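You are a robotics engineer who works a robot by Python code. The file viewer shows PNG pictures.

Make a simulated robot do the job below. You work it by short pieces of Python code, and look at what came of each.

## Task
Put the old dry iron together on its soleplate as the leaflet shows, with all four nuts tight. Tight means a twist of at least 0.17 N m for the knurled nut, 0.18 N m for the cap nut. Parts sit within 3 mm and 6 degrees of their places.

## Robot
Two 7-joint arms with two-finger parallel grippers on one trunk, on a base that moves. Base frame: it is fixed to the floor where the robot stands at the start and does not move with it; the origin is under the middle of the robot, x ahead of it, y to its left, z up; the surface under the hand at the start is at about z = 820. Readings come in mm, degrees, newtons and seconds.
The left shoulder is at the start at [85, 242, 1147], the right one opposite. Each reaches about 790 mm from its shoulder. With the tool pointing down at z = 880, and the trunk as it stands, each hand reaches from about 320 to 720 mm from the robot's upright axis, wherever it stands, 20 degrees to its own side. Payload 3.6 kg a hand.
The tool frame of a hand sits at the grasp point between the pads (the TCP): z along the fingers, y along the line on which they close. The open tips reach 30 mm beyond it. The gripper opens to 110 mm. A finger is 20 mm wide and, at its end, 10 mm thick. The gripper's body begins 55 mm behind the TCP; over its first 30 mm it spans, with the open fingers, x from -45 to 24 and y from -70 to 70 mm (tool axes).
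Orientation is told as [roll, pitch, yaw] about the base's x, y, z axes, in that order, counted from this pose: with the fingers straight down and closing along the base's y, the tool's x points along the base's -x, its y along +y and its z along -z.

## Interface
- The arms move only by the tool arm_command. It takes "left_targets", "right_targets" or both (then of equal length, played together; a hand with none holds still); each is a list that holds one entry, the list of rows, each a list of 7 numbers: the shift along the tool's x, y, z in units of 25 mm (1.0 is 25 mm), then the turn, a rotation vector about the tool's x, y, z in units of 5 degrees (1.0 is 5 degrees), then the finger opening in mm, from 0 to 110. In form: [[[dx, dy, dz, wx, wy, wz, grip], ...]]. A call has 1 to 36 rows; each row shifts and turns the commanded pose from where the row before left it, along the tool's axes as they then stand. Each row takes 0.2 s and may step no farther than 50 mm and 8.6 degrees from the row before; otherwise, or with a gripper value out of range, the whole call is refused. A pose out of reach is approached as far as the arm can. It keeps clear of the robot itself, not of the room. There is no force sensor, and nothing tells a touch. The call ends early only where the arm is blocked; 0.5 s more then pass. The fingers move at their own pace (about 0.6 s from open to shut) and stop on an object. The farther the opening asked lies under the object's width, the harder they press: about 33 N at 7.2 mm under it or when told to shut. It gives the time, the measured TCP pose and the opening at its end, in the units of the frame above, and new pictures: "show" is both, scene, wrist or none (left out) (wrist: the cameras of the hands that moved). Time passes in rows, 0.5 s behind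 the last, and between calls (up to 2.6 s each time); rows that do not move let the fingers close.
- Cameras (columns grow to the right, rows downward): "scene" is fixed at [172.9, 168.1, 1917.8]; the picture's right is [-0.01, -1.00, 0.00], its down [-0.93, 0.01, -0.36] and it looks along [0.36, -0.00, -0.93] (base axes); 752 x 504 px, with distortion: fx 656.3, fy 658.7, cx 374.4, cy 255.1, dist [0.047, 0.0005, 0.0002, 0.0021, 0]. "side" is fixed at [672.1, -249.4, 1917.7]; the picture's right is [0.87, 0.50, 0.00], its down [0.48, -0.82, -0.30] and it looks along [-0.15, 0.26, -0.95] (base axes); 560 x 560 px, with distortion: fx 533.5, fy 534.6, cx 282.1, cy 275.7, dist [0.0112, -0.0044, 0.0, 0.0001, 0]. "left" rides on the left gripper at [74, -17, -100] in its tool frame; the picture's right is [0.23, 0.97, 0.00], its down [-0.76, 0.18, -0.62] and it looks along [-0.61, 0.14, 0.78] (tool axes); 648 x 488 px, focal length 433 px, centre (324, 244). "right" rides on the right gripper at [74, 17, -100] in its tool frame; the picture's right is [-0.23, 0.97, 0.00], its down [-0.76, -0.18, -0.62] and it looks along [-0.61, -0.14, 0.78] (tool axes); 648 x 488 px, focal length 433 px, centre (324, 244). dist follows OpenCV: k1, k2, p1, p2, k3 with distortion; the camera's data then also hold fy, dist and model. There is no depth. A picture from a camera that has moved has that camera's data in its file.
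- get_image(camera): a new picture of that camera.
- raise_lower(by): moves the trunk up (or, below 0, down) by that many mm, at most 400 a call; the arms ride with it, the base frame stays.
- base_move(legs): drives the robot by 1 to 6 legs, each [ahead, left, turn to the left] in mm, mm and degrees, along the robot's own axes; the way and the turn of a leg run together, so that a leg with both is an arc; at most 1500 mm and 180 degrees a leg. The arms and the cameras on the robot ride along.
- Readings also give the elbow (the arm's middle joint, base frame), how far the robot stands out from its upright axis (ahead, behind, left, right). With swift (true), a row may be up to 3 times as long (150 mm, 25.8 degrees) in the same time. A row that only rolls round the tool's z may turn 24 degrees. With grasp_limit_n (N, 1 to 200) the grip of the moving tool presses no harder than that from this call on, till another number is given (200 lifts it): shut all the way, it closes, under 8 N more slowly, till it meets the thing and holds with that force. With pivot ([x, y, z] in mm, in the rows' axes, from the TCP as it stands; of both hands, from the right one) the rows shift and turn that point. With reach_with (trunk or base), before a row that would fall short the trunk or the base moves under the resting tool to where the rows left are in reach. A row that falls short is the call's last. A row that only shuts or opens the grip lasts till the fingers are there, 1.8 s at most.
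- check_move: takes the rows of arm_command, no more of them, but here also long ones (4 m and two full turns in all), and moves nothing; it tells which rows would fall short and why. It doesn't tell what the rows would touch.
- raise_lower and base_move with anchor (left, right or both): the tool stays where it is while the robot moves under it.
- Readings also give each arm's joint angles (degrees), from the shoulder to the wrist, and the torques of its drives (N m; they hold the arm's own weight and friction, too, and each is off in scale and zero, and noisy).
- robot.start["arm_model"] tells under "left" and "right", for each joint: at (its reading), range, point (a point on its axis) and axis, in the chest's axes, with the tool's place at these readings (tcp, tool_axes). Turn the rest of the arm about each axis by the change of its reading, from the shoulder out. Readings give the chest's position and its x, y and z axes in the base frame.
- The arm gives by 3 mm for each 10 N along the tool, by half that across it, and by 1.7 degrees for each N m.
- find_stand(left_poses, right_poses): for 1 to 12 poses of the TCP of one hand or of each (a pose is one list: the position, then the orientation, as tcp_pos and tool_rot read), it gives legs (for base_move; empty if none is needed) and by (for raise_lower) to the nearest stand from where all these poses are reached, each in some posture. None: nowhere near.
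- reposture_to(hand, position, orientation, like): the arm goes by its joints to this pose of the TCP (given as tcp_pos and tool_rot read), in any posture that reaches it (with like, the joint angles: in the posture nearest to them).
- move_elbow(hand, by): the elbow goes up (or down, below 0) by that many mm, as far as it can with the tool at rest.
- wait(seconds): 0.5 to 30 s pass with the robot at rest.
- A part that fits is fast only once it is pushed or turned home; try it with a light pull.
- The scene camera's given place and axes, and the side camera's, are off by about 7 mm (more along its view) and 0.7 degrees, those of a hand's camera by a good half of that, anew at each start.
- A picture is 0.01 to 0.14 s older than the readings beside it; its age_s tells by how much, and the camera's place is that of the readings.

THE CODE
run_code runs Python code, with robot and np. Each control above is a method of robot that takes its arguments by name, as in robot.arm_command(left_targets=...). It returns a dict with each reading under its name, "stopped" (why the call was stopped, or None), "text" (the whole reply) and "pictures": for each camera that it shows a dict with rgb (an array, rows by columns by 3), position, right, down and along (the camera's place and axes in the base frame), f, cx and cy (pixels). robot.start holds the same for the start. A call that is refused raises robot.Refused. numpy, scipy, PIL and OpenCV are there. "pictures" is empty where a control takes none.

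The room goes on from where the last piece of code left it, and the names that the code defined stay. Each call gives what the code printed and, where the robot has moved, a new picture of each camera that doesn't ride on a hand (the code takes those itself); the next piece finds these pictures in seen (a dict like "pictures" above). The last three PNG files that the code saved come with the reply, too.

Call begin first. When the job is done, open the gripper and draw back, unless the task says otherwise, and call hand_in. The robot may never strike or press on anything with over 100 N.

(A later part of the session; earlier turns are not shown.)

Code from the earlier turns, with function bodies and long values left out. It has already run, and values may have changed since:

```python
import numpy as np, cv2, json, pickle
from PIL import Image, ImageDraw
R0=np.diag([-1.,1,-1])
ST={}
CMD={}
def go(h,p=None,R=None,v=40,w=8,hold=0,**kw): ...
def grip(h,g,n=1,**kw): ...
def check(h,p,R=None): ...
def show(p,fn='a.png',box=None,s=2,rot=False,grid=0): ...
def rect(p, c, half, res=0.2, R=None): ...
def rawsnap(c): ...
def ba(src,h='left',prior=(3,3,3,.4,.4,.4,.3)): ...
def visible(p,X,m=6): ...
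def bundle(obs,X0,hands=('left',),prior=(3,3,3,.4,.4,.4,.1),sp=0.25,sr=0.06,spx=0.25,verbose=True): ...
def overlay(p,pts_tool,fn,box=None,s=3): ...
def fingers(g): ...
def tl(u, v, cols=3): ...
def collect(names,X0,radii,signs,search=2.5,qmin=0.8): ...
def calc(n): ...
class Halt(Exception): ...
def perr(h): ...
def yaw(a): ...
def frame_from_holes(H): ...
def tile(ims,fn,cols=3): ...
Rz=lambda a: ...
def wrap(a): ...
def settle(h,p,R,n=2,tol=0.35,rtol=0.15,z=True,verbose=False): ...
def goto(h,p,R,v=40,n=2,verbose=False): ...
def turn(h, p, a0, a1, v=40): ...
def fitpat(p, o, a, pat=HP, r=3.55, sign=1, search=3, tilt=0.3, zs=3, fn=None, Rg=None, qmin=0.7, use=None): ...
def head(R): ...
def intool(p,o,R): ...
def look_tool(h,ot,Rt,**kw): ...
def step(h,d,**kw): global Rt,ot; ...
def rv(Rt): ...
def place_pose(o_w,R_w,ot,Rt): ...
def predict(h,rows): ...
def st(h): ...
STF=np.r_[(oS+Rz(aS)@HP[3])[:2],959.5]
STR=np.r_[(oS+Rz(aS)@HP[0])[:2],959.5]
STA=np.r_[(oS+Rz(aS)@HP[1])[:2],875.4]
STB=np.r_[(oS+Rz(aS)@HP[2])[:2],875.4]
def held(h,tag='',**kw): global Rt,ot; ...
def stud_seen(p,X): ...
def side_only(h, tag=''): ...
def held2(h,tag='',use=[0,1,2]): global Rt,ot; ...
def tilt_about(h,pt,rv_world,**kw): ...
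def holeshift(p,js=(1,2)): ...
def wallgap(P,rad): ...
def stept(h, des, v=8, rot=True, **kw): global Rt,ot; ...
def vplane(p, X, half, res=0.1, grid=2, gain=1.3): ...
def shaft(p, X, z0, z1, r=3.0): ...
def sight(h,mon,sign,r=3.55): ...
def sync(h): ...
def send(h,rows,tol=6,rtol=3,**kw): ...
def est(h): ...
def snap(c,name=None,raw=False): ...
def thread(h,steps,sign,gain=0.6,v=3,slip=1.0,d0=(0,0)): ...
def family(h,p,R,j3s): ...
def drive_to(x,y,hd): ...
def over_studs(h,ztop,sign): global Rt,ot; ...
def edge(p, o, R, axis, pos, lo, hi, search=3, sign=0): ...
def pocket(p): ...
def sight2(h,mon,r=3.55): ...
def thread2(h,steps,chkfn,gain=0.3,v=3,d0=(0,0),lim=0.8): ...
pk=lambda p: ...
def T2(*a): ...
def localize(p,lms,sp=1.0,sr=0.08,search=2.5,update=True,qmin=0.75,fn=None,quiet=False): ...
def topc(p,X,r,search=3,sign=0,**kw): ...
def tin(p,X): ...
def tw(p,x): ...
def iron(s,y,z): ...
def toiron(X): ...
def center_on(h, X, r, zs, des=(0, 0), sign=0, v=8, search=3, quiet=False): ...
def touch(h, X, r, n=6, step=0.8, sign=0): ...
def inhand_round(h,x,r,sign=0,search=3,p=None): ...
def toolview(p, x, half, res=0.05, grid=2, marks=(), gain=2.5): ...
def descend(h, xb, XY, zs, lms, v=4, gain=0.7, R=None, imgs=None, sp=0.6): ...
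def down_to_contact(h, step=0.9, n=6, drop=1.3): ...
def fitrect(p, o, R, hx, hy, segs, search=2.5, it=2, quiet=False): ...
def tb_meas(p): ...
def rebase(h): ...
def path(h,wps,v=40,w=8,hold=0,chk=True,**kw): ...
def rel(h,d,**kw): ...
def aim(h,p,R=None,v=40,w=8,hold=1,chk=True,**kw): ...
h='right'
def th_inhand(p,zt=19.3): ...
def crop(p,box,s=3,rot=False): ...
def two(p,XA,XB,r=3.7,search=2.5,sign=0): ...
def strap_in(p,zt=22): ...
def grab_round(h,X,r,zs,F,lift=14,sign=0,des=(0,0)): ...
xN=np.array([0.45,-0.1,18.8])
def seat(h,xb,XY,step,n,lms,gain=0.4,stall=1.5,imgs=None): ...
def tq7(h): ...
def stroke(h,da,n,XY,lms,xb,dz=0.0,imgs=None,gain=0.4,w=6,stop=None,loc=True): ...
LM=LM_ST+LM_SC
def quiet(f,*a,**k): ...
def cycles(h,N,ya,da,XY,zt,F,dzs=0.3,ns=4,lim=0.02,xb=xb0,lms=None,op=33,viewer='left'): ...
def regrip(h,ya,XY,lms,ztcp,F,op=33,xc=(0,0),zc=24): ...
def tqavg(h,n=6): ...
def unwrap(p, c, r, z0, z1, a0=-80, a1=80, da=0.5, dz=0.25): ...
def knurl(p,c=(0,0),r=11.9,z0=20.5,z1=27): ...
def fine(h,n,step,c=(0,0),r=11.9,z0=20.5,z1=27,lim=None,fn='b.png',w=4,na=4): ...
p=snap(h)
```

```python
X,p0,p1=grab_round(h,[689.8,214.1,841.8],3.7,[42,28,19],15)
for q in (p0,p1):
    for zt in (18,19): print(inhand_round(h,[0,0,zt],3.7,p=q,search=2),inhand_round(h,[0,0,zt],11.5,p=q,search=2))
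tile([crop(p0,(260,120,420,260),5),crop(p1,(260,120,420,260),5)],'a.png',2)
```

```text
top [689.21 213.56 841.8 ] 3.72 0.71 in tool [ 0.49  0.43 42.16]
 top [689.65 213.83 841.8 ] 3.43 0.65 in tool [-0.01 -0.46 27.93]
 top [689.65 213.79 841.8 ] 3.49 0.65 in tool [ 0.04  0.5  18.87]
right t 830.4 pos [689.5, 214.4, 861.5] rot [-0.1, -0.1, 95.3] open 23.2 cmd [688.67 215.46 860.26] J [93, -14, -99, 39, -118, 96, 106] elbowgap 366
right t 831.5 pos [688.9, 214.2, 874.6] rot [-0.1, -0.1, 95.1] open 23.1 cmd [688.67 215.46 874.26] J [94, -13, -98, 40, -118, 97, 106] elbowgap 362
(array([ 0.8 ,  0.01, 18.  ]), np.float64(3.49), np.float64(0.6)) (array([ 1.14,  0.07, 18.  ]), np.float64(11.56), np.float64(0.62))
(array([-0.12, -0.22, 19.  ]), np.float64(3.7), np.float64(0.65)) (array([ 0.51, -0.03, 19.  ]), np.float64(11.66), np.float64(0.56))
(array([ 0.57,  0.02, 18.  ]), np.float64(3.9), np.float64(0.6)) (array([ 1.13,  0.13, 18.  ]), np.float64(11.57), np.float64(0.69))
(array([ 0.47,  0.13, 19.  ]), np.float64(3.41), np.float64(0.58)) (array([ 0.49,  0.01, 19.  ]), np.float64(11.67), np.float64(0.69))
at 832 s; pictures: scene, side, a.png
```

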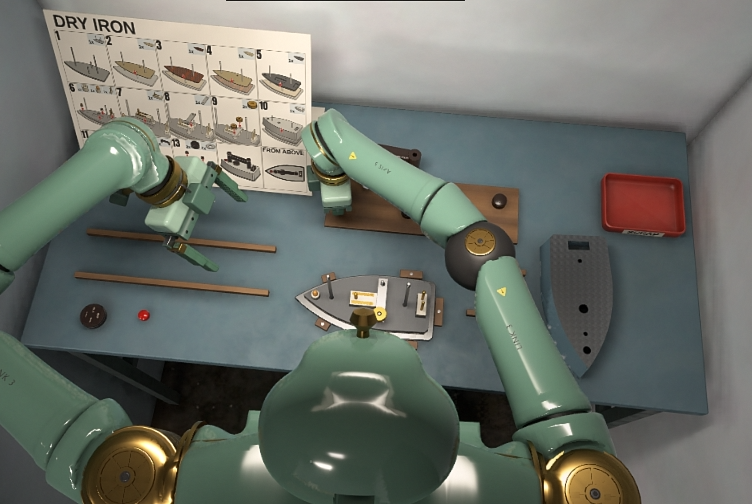

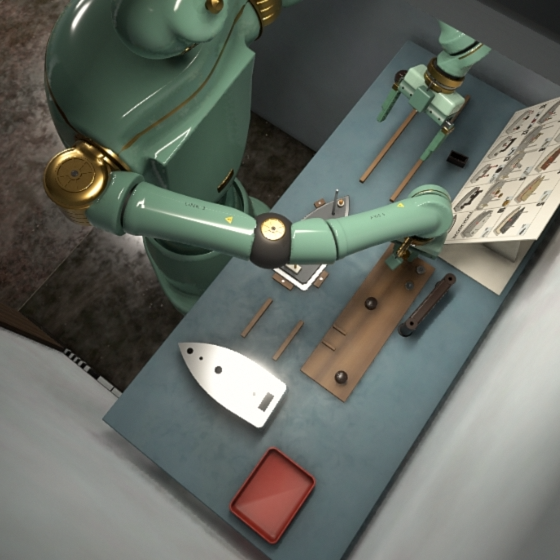

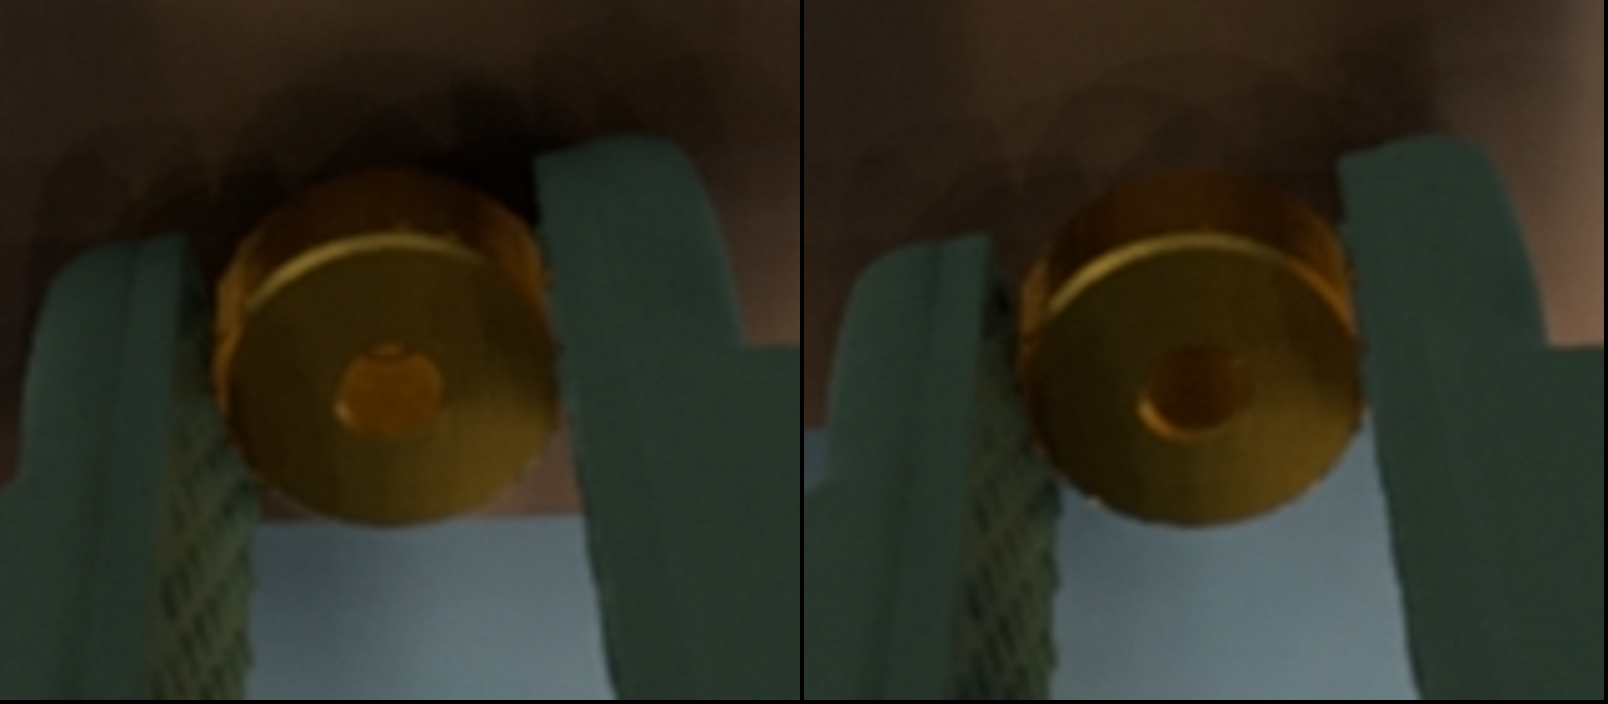

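```python
xbN=np.array([0.3,0,32.5])
aim(h,[685,210,1015],yaw(95),v=30)
aim(h,[STA[0],STA[1],1015],yaw(96),v=35)
aim(h,[STA[0],STA[1],955],yaw(96),v=15)
p,n=localize(snap(h),LM,fn='b.png')
p=descend(h,xbN,STA,[900,885,878],LM,v=8,gain=0.6)
print('rear stud in tool',tin(p,STR),'front',tin(p,STF))
show(p,'a.png',s=2);st(h);print(ST["right joints allow a turn about the tool's z of"],ST["left joints allow a turn about the tool's z of"],ST['right_elbow'])
```

```text
localize n 2 d [ 0.1   1.1  -0.44] [ 0.01 -0.01  0.  ] px 0.14
 z 899.8 (asked 900.0) n2 xy off [0.68 0.42] tq [13.0, -0.18, 5.96, 0.0]
 z 884.5 (asked 885.0) n2 xy off [0.95 0.32] tq [12.98, 0.41, 6.1, 0.56]
 z 878.4 (asked 878.0) n1 xy off [-0.16 -0.05] tq [13.14, 0.21, 6.24, 1.03]
rear stud in tool [ 35.07  36.13 -48.76] front [-88.03   9.27 -48.36]
right t 838.4 pos [530.8, 135.9, 911.0] rot [0.0, -0.2, 96.1] open 23.1 cmd [531.57 135.25 911.81] J [97, 17, -95, 107, -126, 102, 139] elbowgap 231
[60.0, -320.0] [190.0, -230.0] [489.6, -150.1, 1129.2]
at 838 s; pictures: scene, side, b.png, a.png
```

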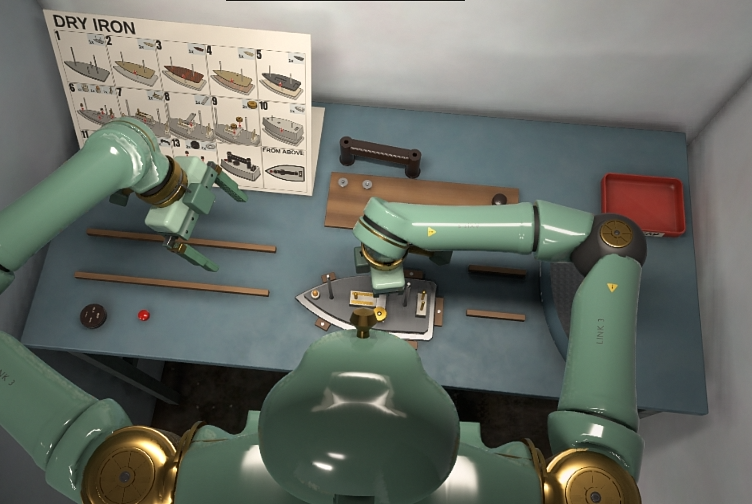

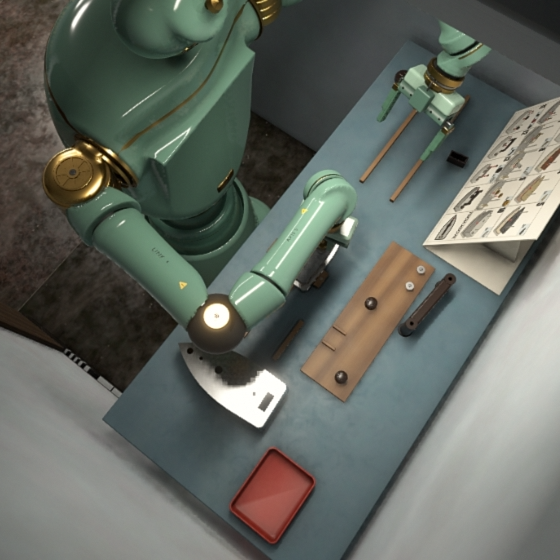

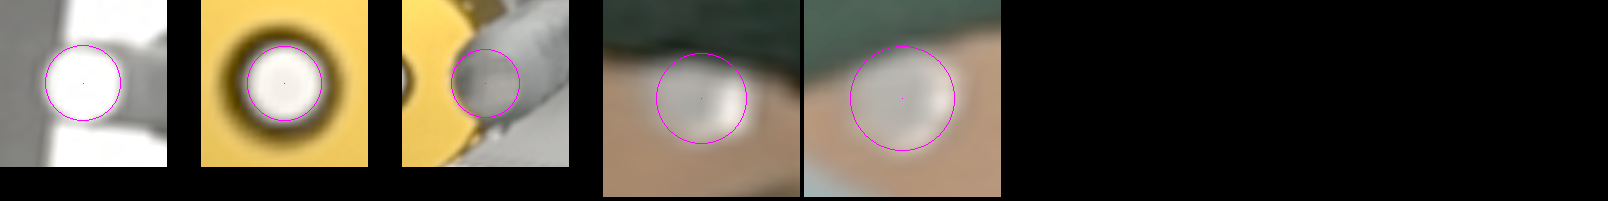

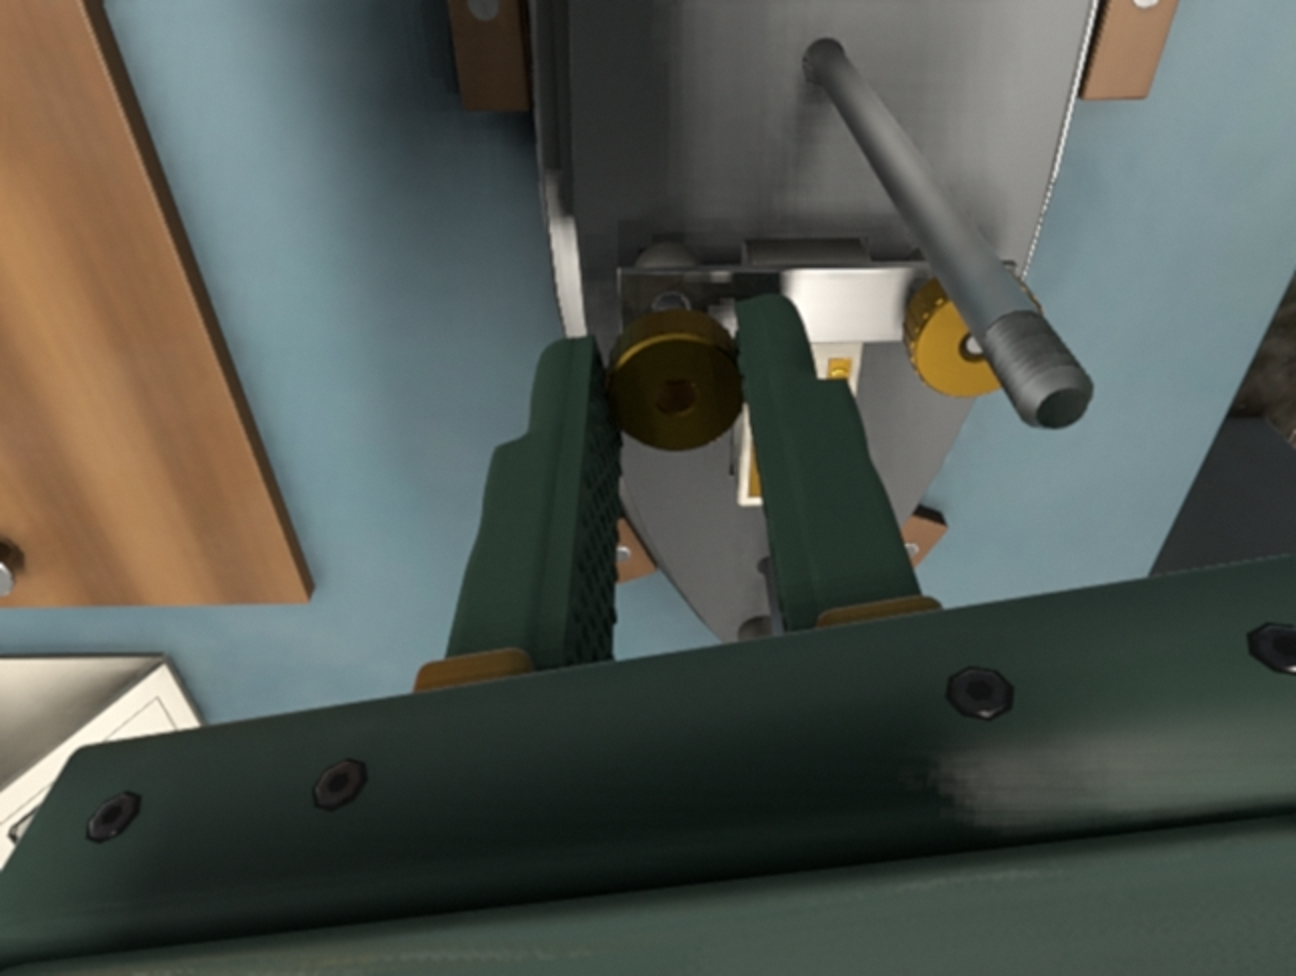

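```python
ims=[]
p=seat(h,xbN,STA,1.5,11,LM,imgs=ims,stall=1.3)
print(inhand_round(h,xN,11.5,p=p,search=2))
tile([crop(q,(280,120,400,240),4) for q in ims[-8:]],'a.png',4)
show(snap('left'),'c.png',box=(290,160,370,240),s=10,rot=True);st(h)
```

```text
z 876.7 lag -0.1 n1 xy [ 0.44 -0.05] tq [12.74, 0.54, 6.5, 0.54, -0.03, -0.25, -0.19]
 z 875.7 lag 0.4 n1 xy [-0.41 -0.16] tq [12.6, 0.25, 6.0, 0.84, 0.07, -0.12, -0.15]
 z 874.3 lag 0.5 n1 xy [-0.43  0.05] tq [12.61, -0.4, 5.8, 0.65, 0.12, -0.07, -0.21]
 localize: nothing seen
 z 872.7 lag 0.4 n0 xy [ 0.13 -0.07] tq [12.91, 0.22, 6.01, 1.05, -0.01, -0.09, -0.24]
 z 871.5 lag 0.6 n1 xy [ 0.07 -0.06] tq [13.56, 0.71, 6.21, 1.22, 0.17, -0.18, -0.15]
 localize: nothing seen
 z 870.2 lag 0.8 n0 xy [ 0.08 -0.12] tq [13.48, -0.23, 6.15, 0.4, 0.19, -0.07, -0.22]
 localize: nothing seen
 z 868.6 lag 0.7 n0 xy [ 0.03 -0.32] tq [12.66, -0.46, 6.03, 0.95, 0.09, -0.23, -0.09]
 z 867.1 lag 0.7 n1 xy [ 0.25 -0.35] tq [13.47, 0.26, 6.55, 1.47, 0.27, -0.15, -0.25]
 z 866.6 lag 1.7 n1 xy [-0.09 -0.05] tq [11.78, 0.16, 5.03, 1.07, 0.29, -0.23, -0.14]
(array([ 0.8 , -0.02, 18.8 ]), np.float64(11.6), np.float64(0.6))
right t 843.9 pos [531.6, 135.8, 899.6] rot [0.0, -0.1, 96.1] open 23.1 cmd [531.57 135.69 898.31] J [96, 16, -96, 106, -128, 101, 140] elbowgap 230
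at 844 s; pictures: scene, side, a.png, c.png
```

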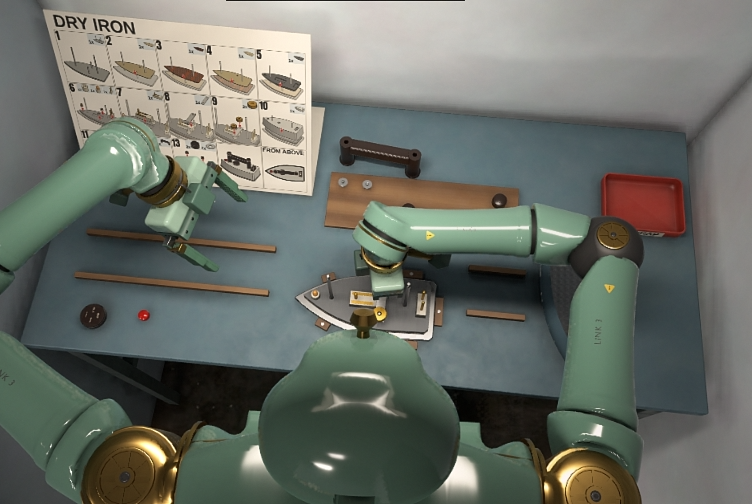

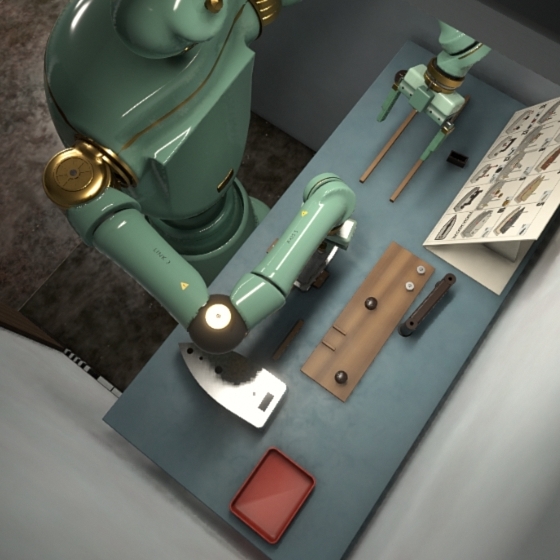

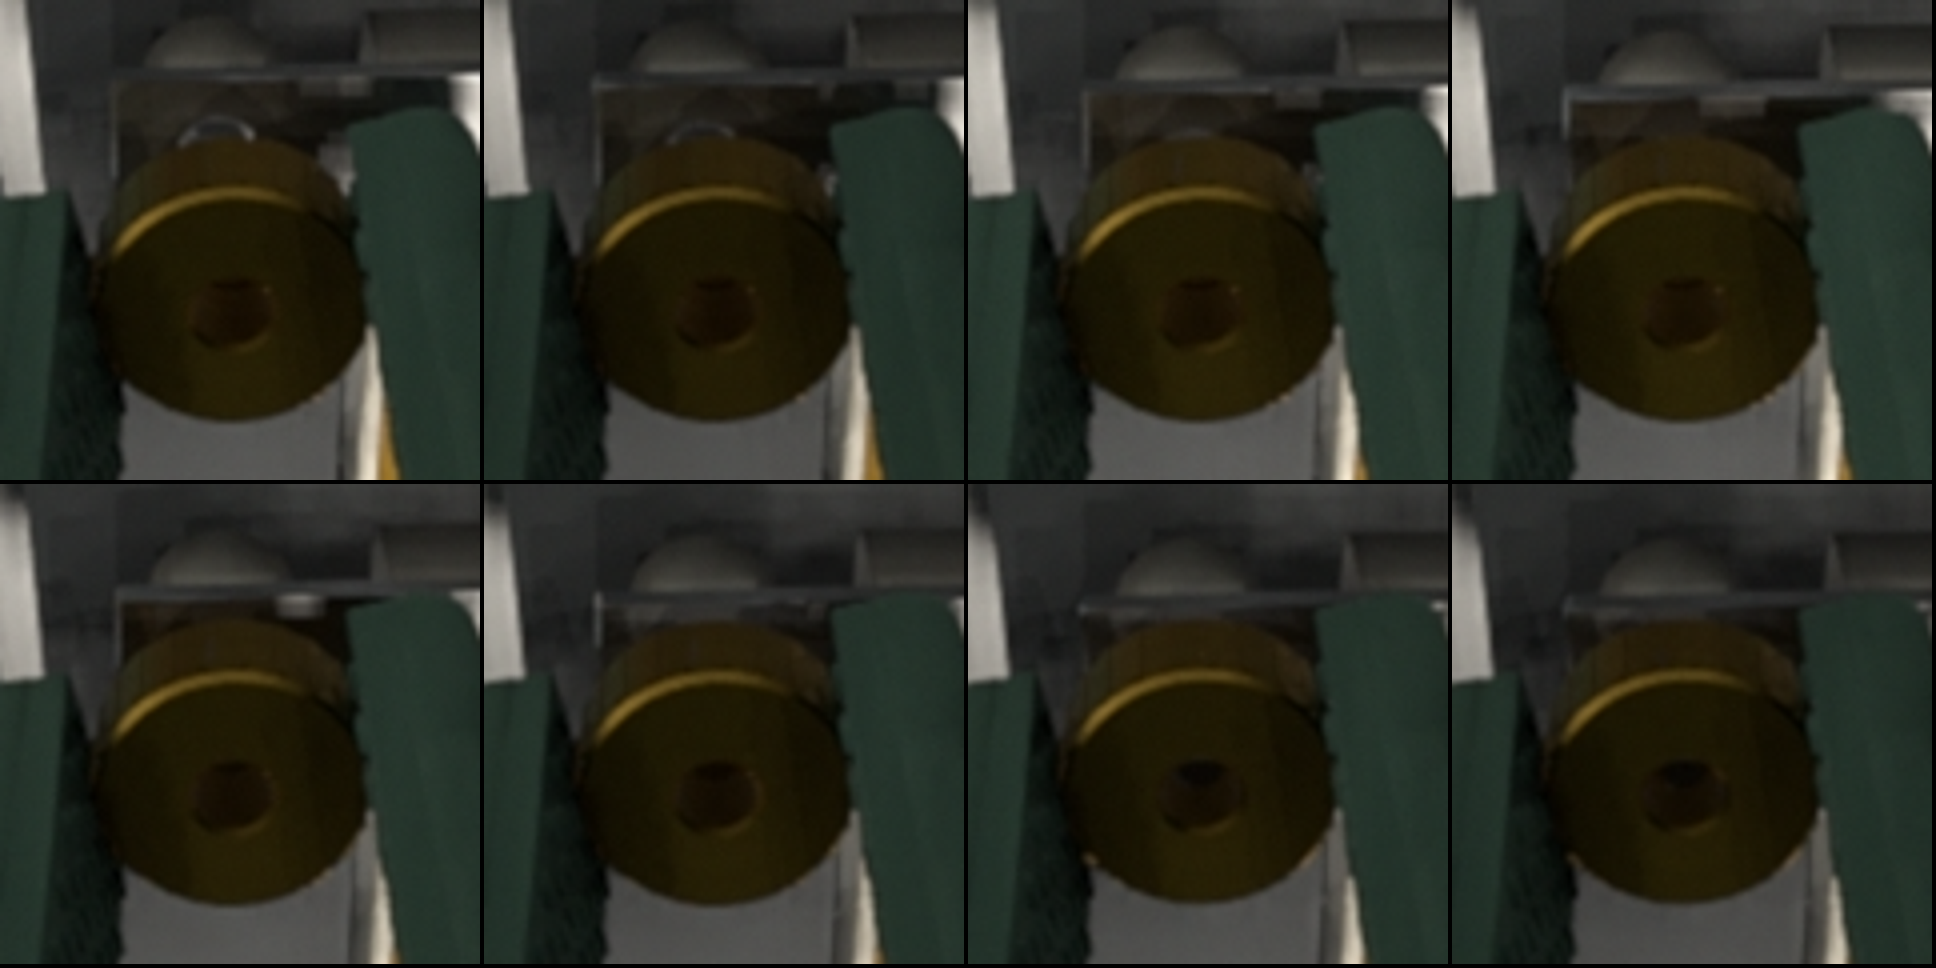

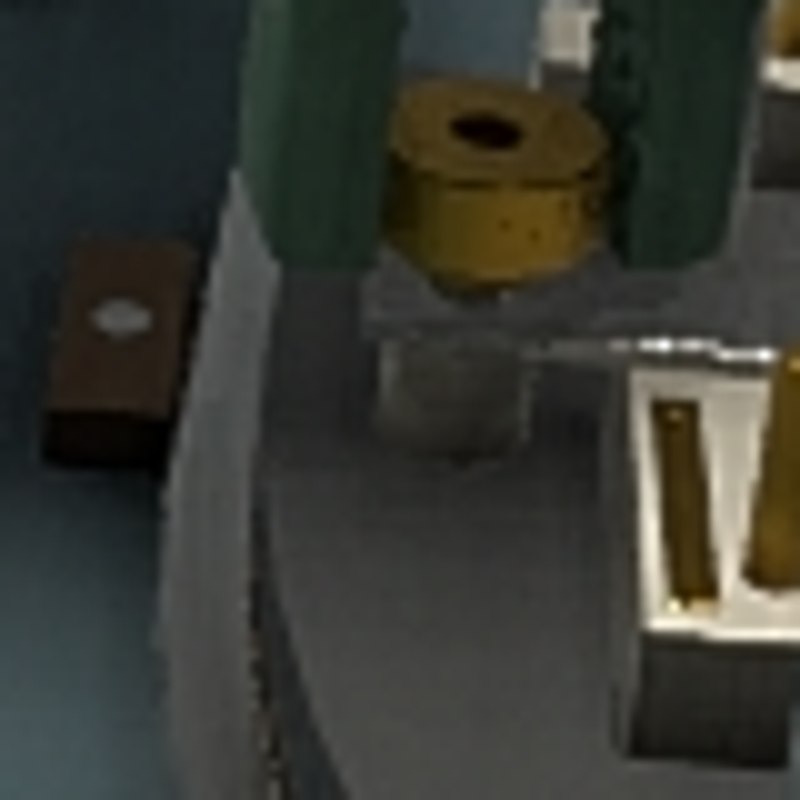

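```python
go(h,CMD[h][0]+[0,0,-0.5],v=3,hold=0,chk=False)
print(check(h,CMD[h][0],Rz(-50)@CMD[h][1]))
for k in range(5):
    L=stroke(h,-10,1,STA,LM,xbN,dz=-0.05);print('    ',ST['right_joint angles'],ST['right_elbow'],ST["right joints allow a turn about the tool's z of"],ST['right_joint torques'][:4])
p=snap(h);show(p,'a.png',s=2);st(h)
```

```text
every row is in reach
 yaw 86.7 lag -0.46 z 866.5 (cmd-z -1.2) n3 xy [ 0.04 -0.04] J7 149 tq7 -0.12 open 0.0
     [94.9, 16.5, -94.8, 106.6, -129.3, 103.0, 148.7] [486.3, -150.7, 1117.0] [40.0, -330.0] [11.05, -0.05, 5.2, 1.46]
 yaw 76.7 lag -0.25 z 866.4 (cmd-z -1.2) n4 xy [-0.   -0.14] J7 158 tq7 -0.17 open 0.0
     [93.7, 16.6, -93.5, 106.6, -131.0, 104.7, 157.5] [487.6, -150.6, 1111.6] [30.0, -340.0] [11.44, 0.35, 5.61, 1.02]
 yaw 66.7 lag -0.35 z 866.3 (cmd-z -1.2) n3 xy [-0.02 -0.1 ] J7 167 tq7 -0.27 open 0.0
     [92.4, 16.6, -92.1, 106.6, -132.9, 106.6, 166.7] [484.2, -148.7, 1103.9] [20.0, -350.0] [11.19, -0.25, 5.61, 1.43]
 yaw 56.7 lag -0.46 z 866.2 (cmd-z -1.1) n3 xy [-0.02  0.02] J7 173 tq7 -0.21 open 0.0
     [88.1, 16.6, -87.2, 106.6, -139.0, 113.2, 172.6] [482.1, -149.4, 1081.2] [10.0, -360.0] [11.74, -0.66, 4.89, 1.49]
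 yaw 46.7 lag -0.14 z 866.3 (cmd-z -1.2) n4 xy [-0.04 -0.19] J7 173 tq7 -0.14 open 0.0
     [79.5, 15.6, -78.1, 106.9, -153.0, 126.3, 172.7] [470.6, -142.9, 1040.1] [0.0, -360.0] [11.6, -1.09, 5.49, 1.96]
right t 848.1 pos [531.4, 135.8, 899.4] rot [-0.3, -0.2, 46.7] open 23.2 cmd [531.57 135.69 897.56] J [80, 16, -78, 107, -153, 126, 173] elbowgap 237
at 848 s; pictures: scene, side, a.png
```

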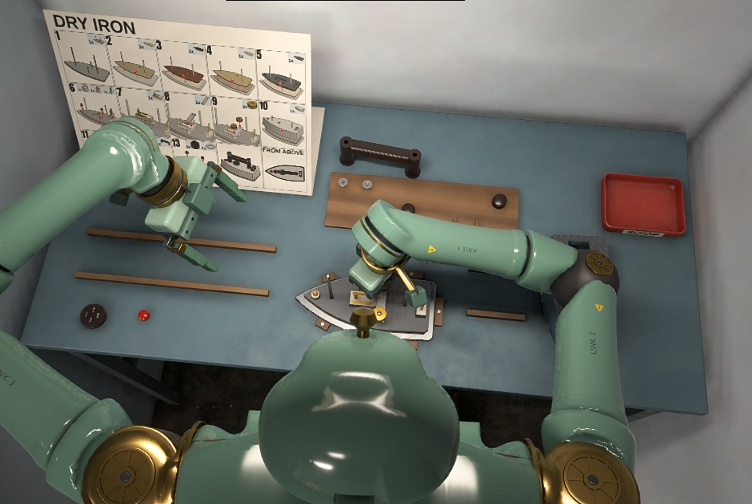

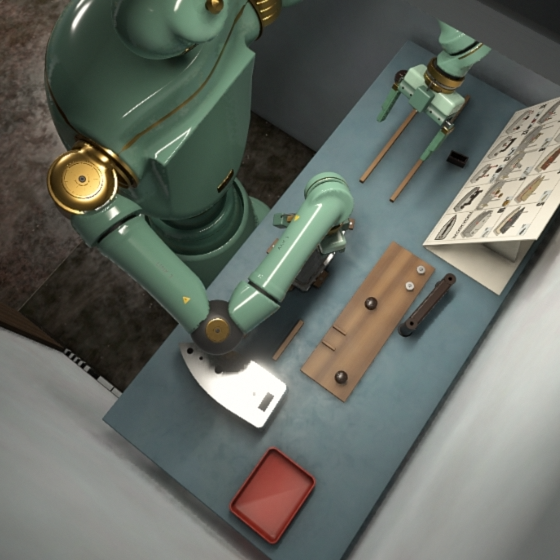

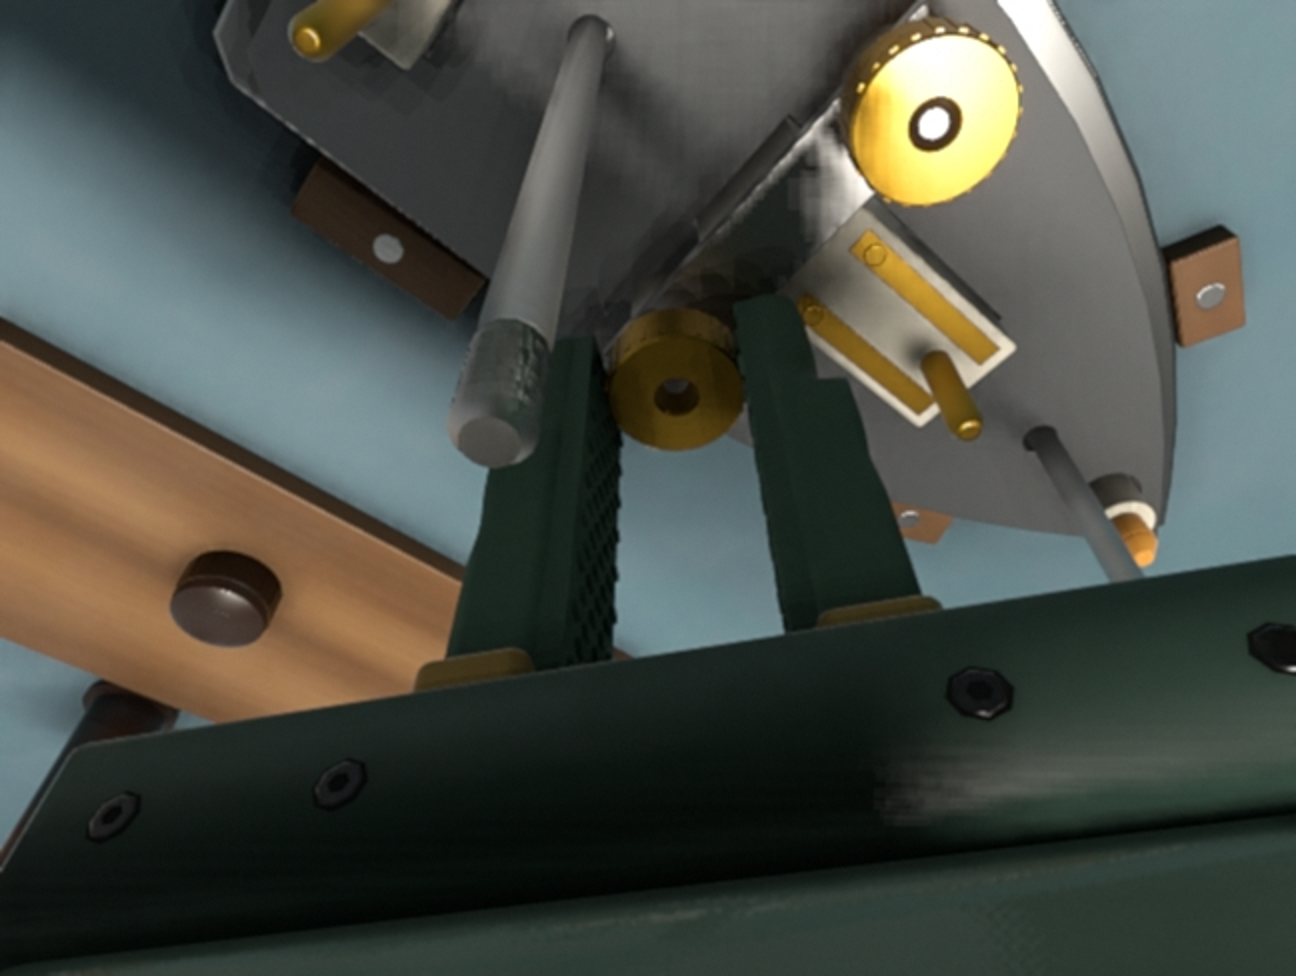

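```python
out,zt=cycles(h,10,98,-46,STA,898.7,15,dzs=0.13,ns=2,lim=0.0)
tile([crop(o[1],(280,120,400,240),4) for o in out[::3]]+[crop(o[2],(300,190,348,238),10,True) for o in out[::3]],'a.png',len(out[::3]));st(h);print(ST['right_elbow'],zt)
```

```text
c0 tcpz 898.8->898.4 tq7 [-0.16, -0.15] lag [-0.25 -0.2 ] xy [0.01 0.03] J1 11.35 open 22.7
c1 tcpz 898.1->898.3 tq7 [-0.2, -0.15] lag [0.13 0.2 ] xy [-0.04 -0.06] J1 13.74 open 22.6
c2 tcpz 898.7->898.8 tq7 [-0.15, -0.23] lag [-0.06 -0.11] xy [-0.2  -0.21] J1 13.76 open 22.6
c3 tcpz 898.6->898.3 tq7 [-0.13, -0.16] lag [-0.14 -0.11] xy [-0.05 -0.1 ] J1 13.54 open 22.7
c4 tcpz 898.2->897.7 tq7 [-0.18, -0.17] lag [-0.05 -0.04] xy [-0.22 -0.26] J1 12.02 open 22.6
c5 tcpz 898.2->898.4 tq7 [-0.31, -0.24] lag [-0.23 -0.02] xy [-0.35 -0.51] J1 12.95 open 22.7
c6 tcpz 897.9->897.9 tq7 [-0.17, -0.14] lag [0.08 0.08] xy [0.17 0.2 ] J1 11.38 open 22.7
c7 tcpz 897.1->897.6 tq7 [-0.17, -0.19] lag [0.16 0.17] xy [0.24 0.17] J1 13.95 open 22.4
c8 tcpz 897.8->897.7 tq7 [-0.18, -0.2] lag [-0.21  0.04] xy [-0.19 -0.29] J1 12.95 open 22.8
c9 tcpz 897.1->897.0 tq7 [-0.19, -0.19] lag [-0.26 -0.05] xy [-0.12 -0.15] J1 13.4 open 22.2
right t 913.7 pos [531.0, 135.6, 897.0] rot [-0.1, 0.1, 52.0] open 22.2 cmd [531.1  136.23 897.62] J [81, 16, -80, 106, -149, 123, 169] elbowgap 235
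[472.9, -145.2, 1051.0] 897.4000000000001
at 914 s; pictures: scene, side, a.png
```

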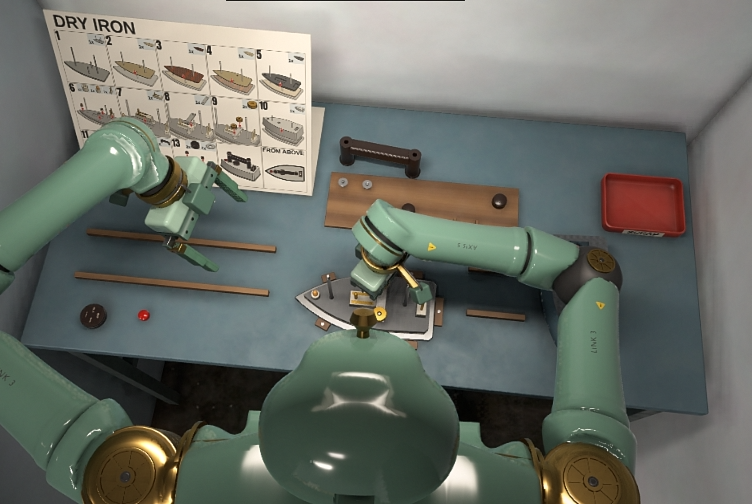

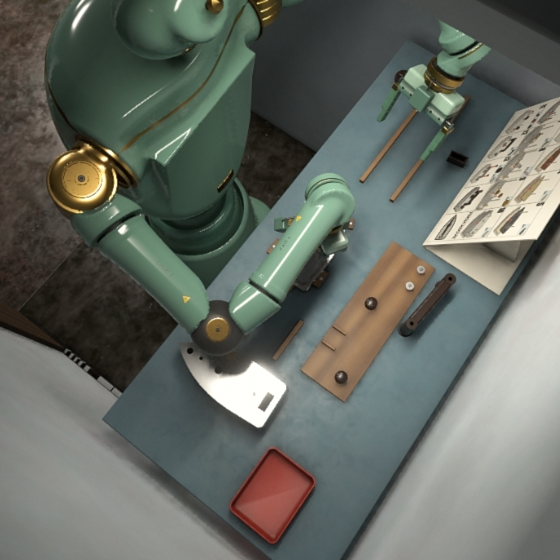

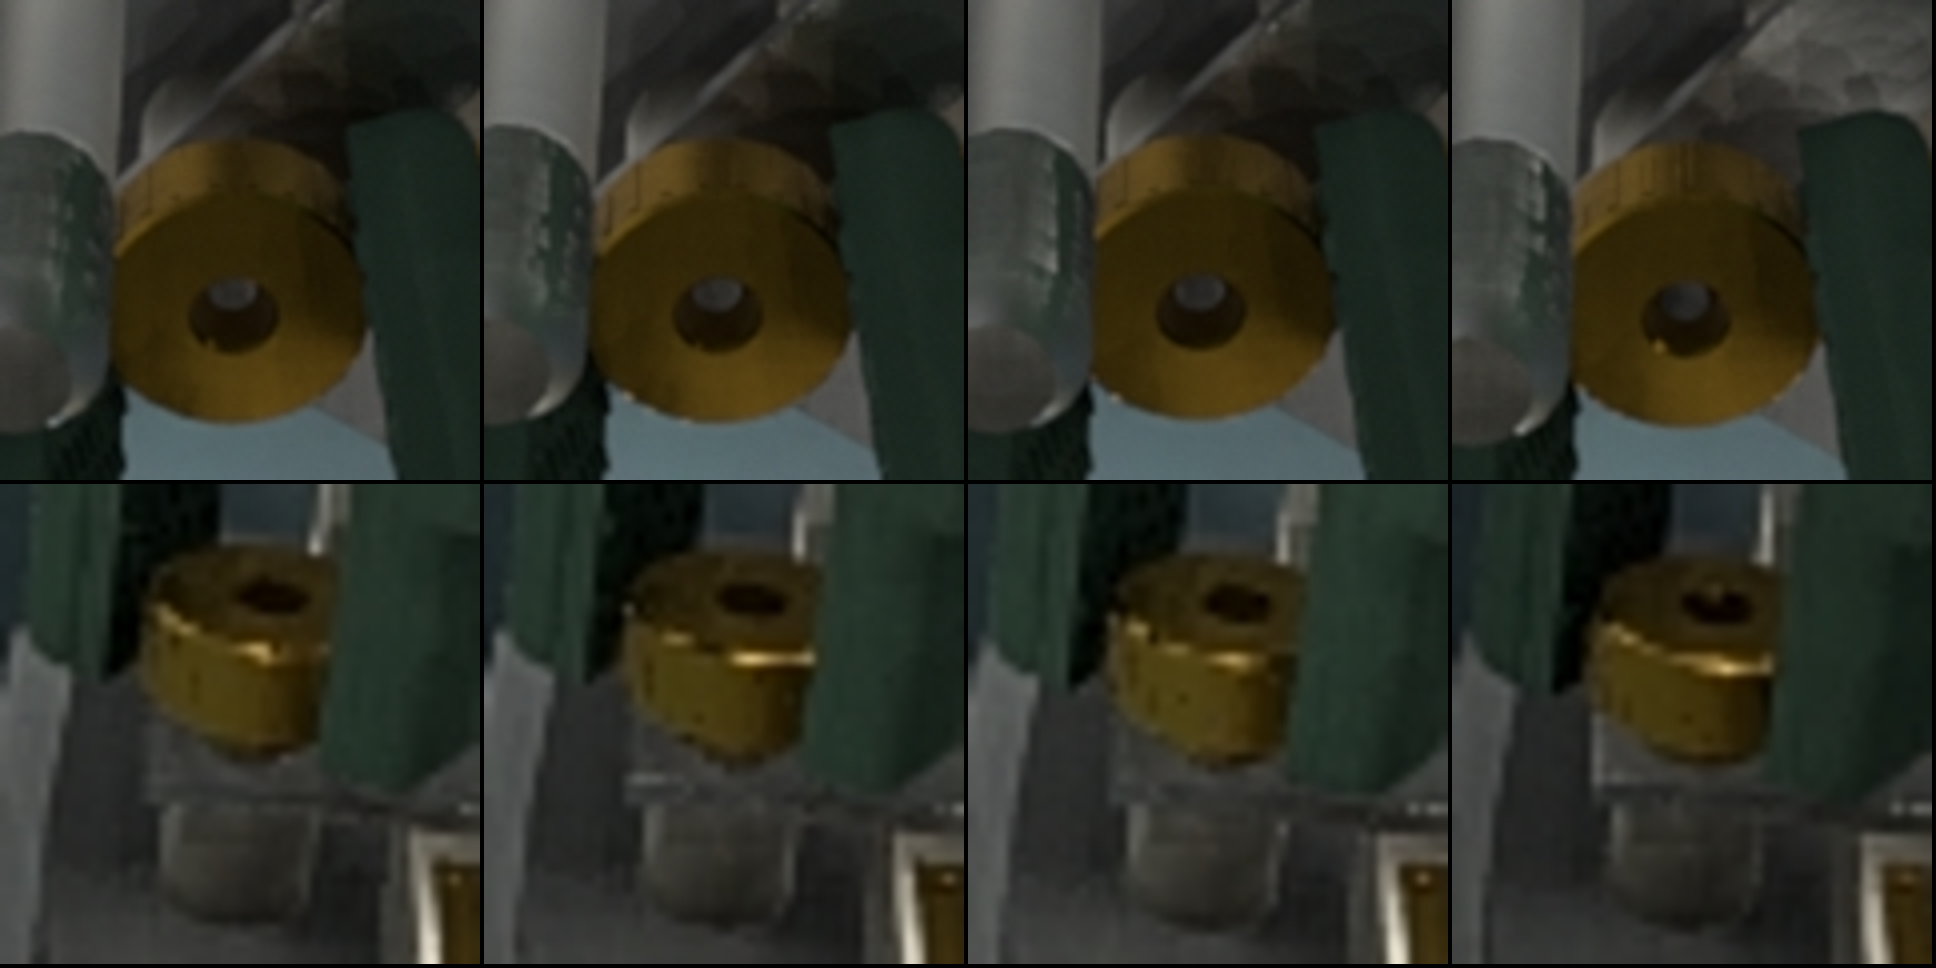

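```python
out,zt=cycles(h,18,98,-46,STA,zt,15,dzs=0.13,ns=2,lim=0.0)
oo=out[::-5][::-1]
tile([crop(o[1],(280,120,400,240),4) for o in oo]+[crop(o[2],(300,190,348,238),10,True) for o in oo],'a.png',len(oo));st(h);print(ST['right_elbow'],zt)
```

```text
c0 tcpz 896.8->897.2 tq7 [-0.18, -0.17] lag [-0.07 -0.19] xy [-0.02  0.07] J1 13.76 open 23.2
c1 tcpz 896.8->896.8 tq7 [-0.13, -0.13] lag [0.08 0.19] xy [0.12 0.18] J1 13.47 open 22.5
c2 tcpz 897.7->897.7 tq7 [-0.24, -0.22] lag [-0.2  -0.12] xy [0.07 0.1 ] J1 12.3 open 22.9
c3 tcpz 897.0->897.1 tq7 [-0.13, -0.08] lag [-0.13  0.06] xy [-0.02 -0.02] J1 12.66 open 22.5
c4 tcpz 897.0->896.9 tq7 [-0.21, -0.14] lag [-0.06 -0.04] xy [-0.24 -0.32] J1 13.72 open 23.0
c5 tcpz 897.0->897.1 tq7 [-0.36, -0.19] lag [0.07 0.1 ] xy [-0.12 -0.2 ] J1 13.57 open 22.3
c6 tcpz 896.8->896.7 tq7 [-0.18, -0.09] lag [-0.1  -0.03] xy [0.18 0.15] J1 13.92 open 22.3
c7 tcpz 896.3->896.0 tq7 [-0.17, -0.23] lag [0.02 0.13] xy [-0.04 -0.06] J1 13.7 open 22.4
c8 tcpz 895.8->896.0 tq7 [-0.19, -0.28] lag [-0.13 -0.04] xy [-0.2  -0.33] J1 13.16 open 22.9
c9 tcpz 895.8->895.8 tq7 [-0.15, -0.18] lag [0.11 0.03] xy [-0.04 -0.13] J1 12.13 open 22.3
c10 tcpz 895.9->896.2 tq7 [-0.23, -0.12] lag [0.05 0.08] xy [0.19 0.18] J1 11.77 open 22.8
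c11 tcpz 896.2->896.0 tq7 [-0.21, -0.15] lag [-0.21 -0.06] xy [-0.25 -0.36] J1 13.94 open 22.4
c12 tcpz 895.6->895.6 tq7 [-0.17, -0.11] lag [-0.14 -0.06] xy [-0.05 -0.07] J1 12.74 open 22.6
c13 tcpz 895.7->896.1 tq7 [-0.13, -0.15] lag [-0.17 -0.18] xy [-0.05 -0.11] J1 12.53 open 22.3
c14 tcpz 895.8->896.1 tq7 [-0.12, -0.25] lag [-0.02  0.18] xy [-0.18 -0.35] J1 11.9 open 22.7
c15 tcpz 895.6->895.6 tq7 [-0.2, -0.22] lag [-0.13 -0.22] xy [-0.06 -0.1 ] J1 13.54 open 22.3
c16 tcpz 895.7->895.3 tq7 [-0.21, -0.13] lag [-0.12 -0.02] xy [0.07 0.1 ] J1 12.68 open 22.8
c17 tcpz 895.2->895.1 tq7 [-0.13, -0.21] lag [-0.08 -0.12] xy [0.14 0.18] J1 11.63 open 22.4
right t 1028.8 pos [532.5, 136.6, 894.8] rot [0.0, 0.1, 51.9] open 22.4 cmd [531.12 136.55 894.89] J [82, 16, -81, 106, -148, 122, 170] elbowgap 234
[474.8, -145.7, 1052.5] 895.0600000000002
at 1029 s; pictures: scene, side, a.png
```

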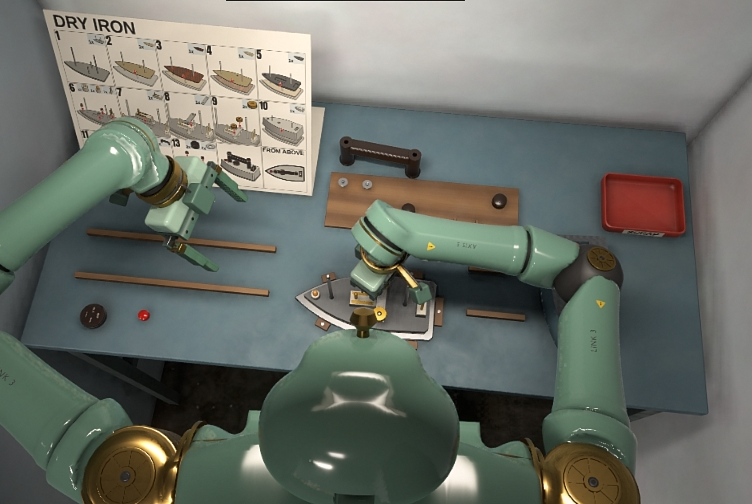

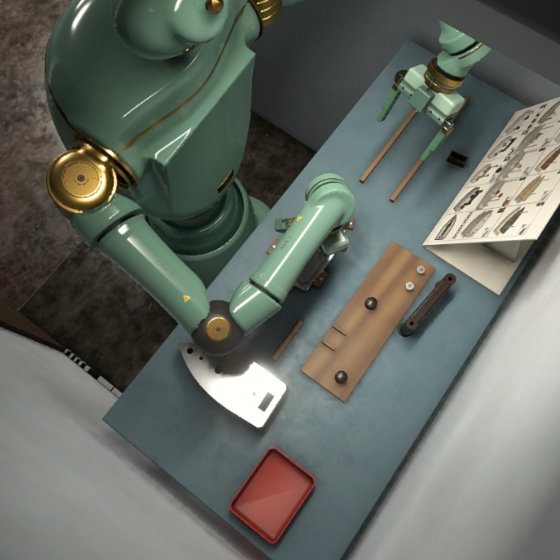

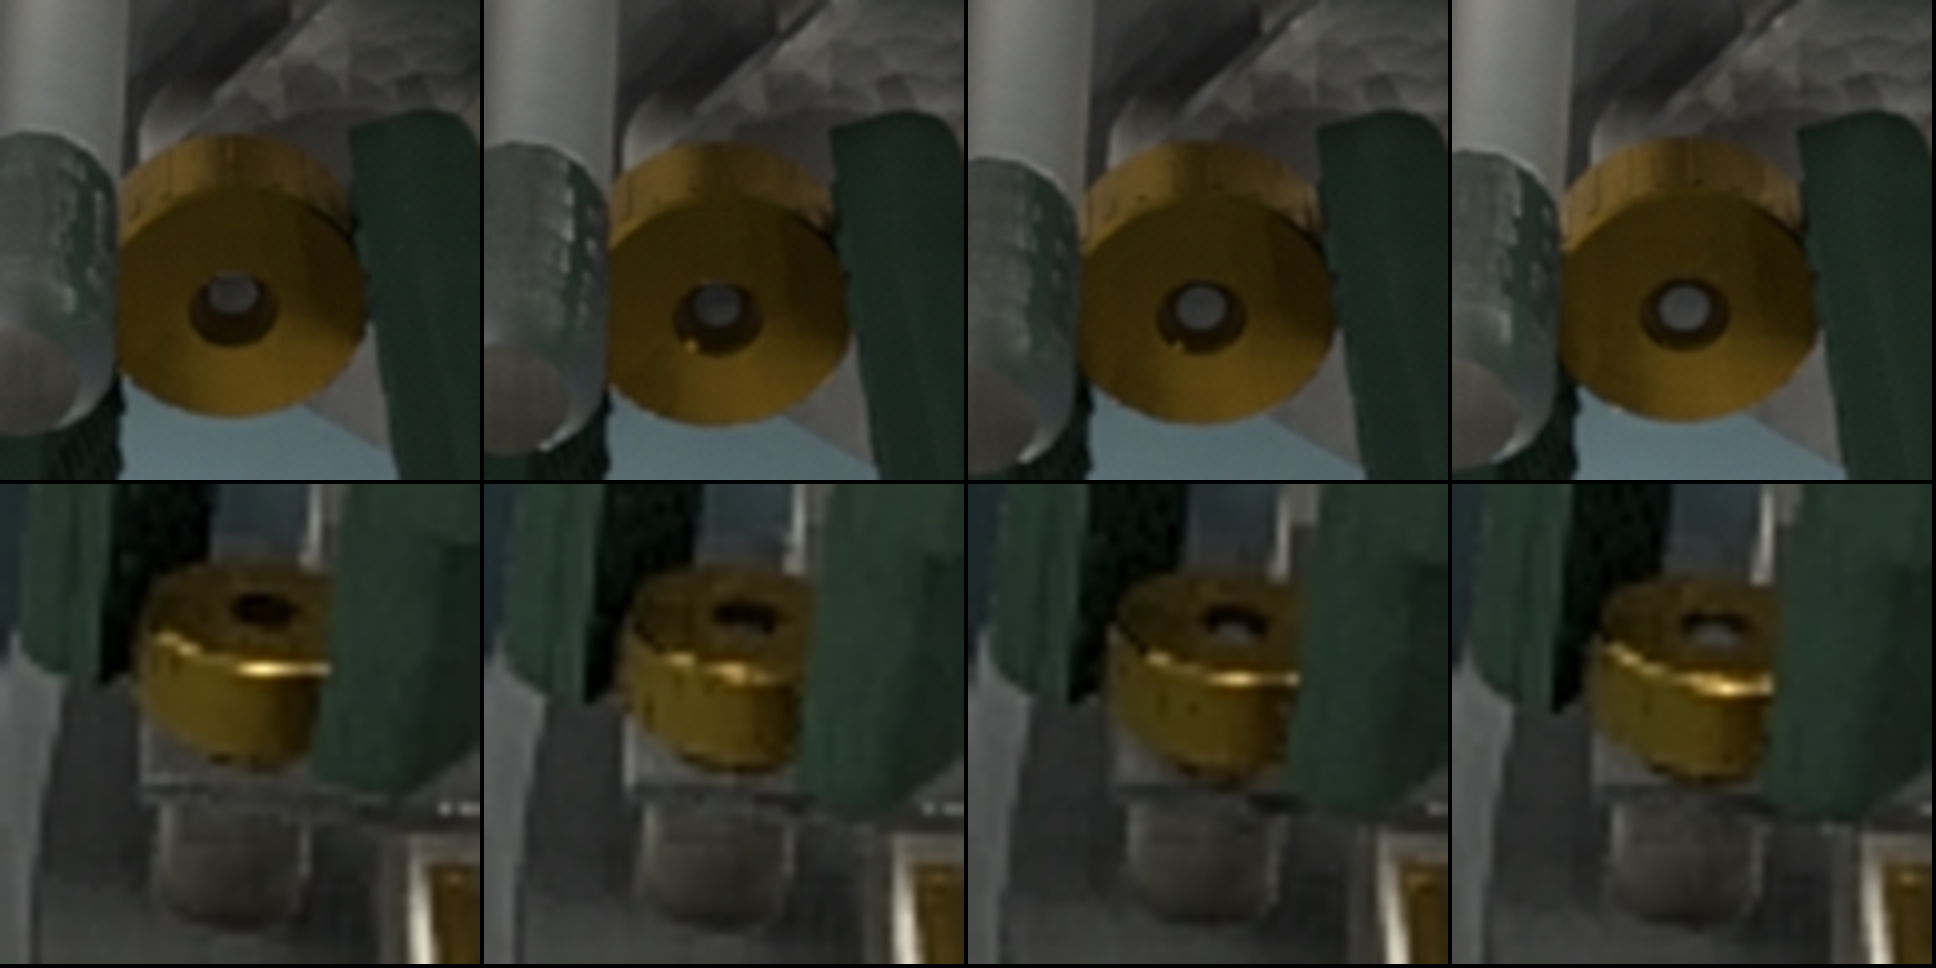

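```python
zt=894.6
for c in range(7):
    p=quiet(regrip,h,98,STA,LM,zt,200);zt-=0.1
    ims,T=quiet(fine,h,10,-4.4,lim=0.12)
    print(c,'mean %.3f max %.2f'%(np.mean(T),max(T)),T,ST[h+'_opening'])
    if np.mean(T)>-0.03: break
st(h)
```

```text
0 mean -0.179 max -0.10 [-0.33, -0.1, -0.15, -0.15, -0.13, -0.21, -0.13, -0.19, -0.25, -0.15] 22.2
1 mean -0.134 max -0.08 [-0.23, -0.12, -0.08, -0.1, -0.17, -0.21, -0.08, -0.14, -0.08, -0.13] 22.0
2 mean -0.097 max -0.03 [-0.06, -0.17, -0.14, -0.09, -0.15, -0.12, -0.11, -0.05, -0.03, -0.05] 22.7
3 mean -0.032 max 0.03 [-0.02, 0.01, -0.11, -0.02, -0.05, -0.01, 0.03, -0.01, -0.11, -0.03] 22.0
4 mean -0.052 max 0.01 [-0.05, -0.05, -0.06, 0.01, -0.05, -0.03, -0.15, -0.01, -0.07, -0.06] 21.9
5 mean 0.008 max 0.10 [-0.03, -0.15, -0.05, 0.0, 0.06, -0.01, 0.1, 0.08, 0.07, 0.01] 21.9
right t 1090.2 pos [531.6, 136.3, 894.2] rot [0.0, -0.2, 54.4] open 21.9 cmd [531.66 136.3  894.33] J [82, 16, -82, 106, -148, 121, 169] elbowgap 235
at 1090 s; pictures: scene, side, b.png
```

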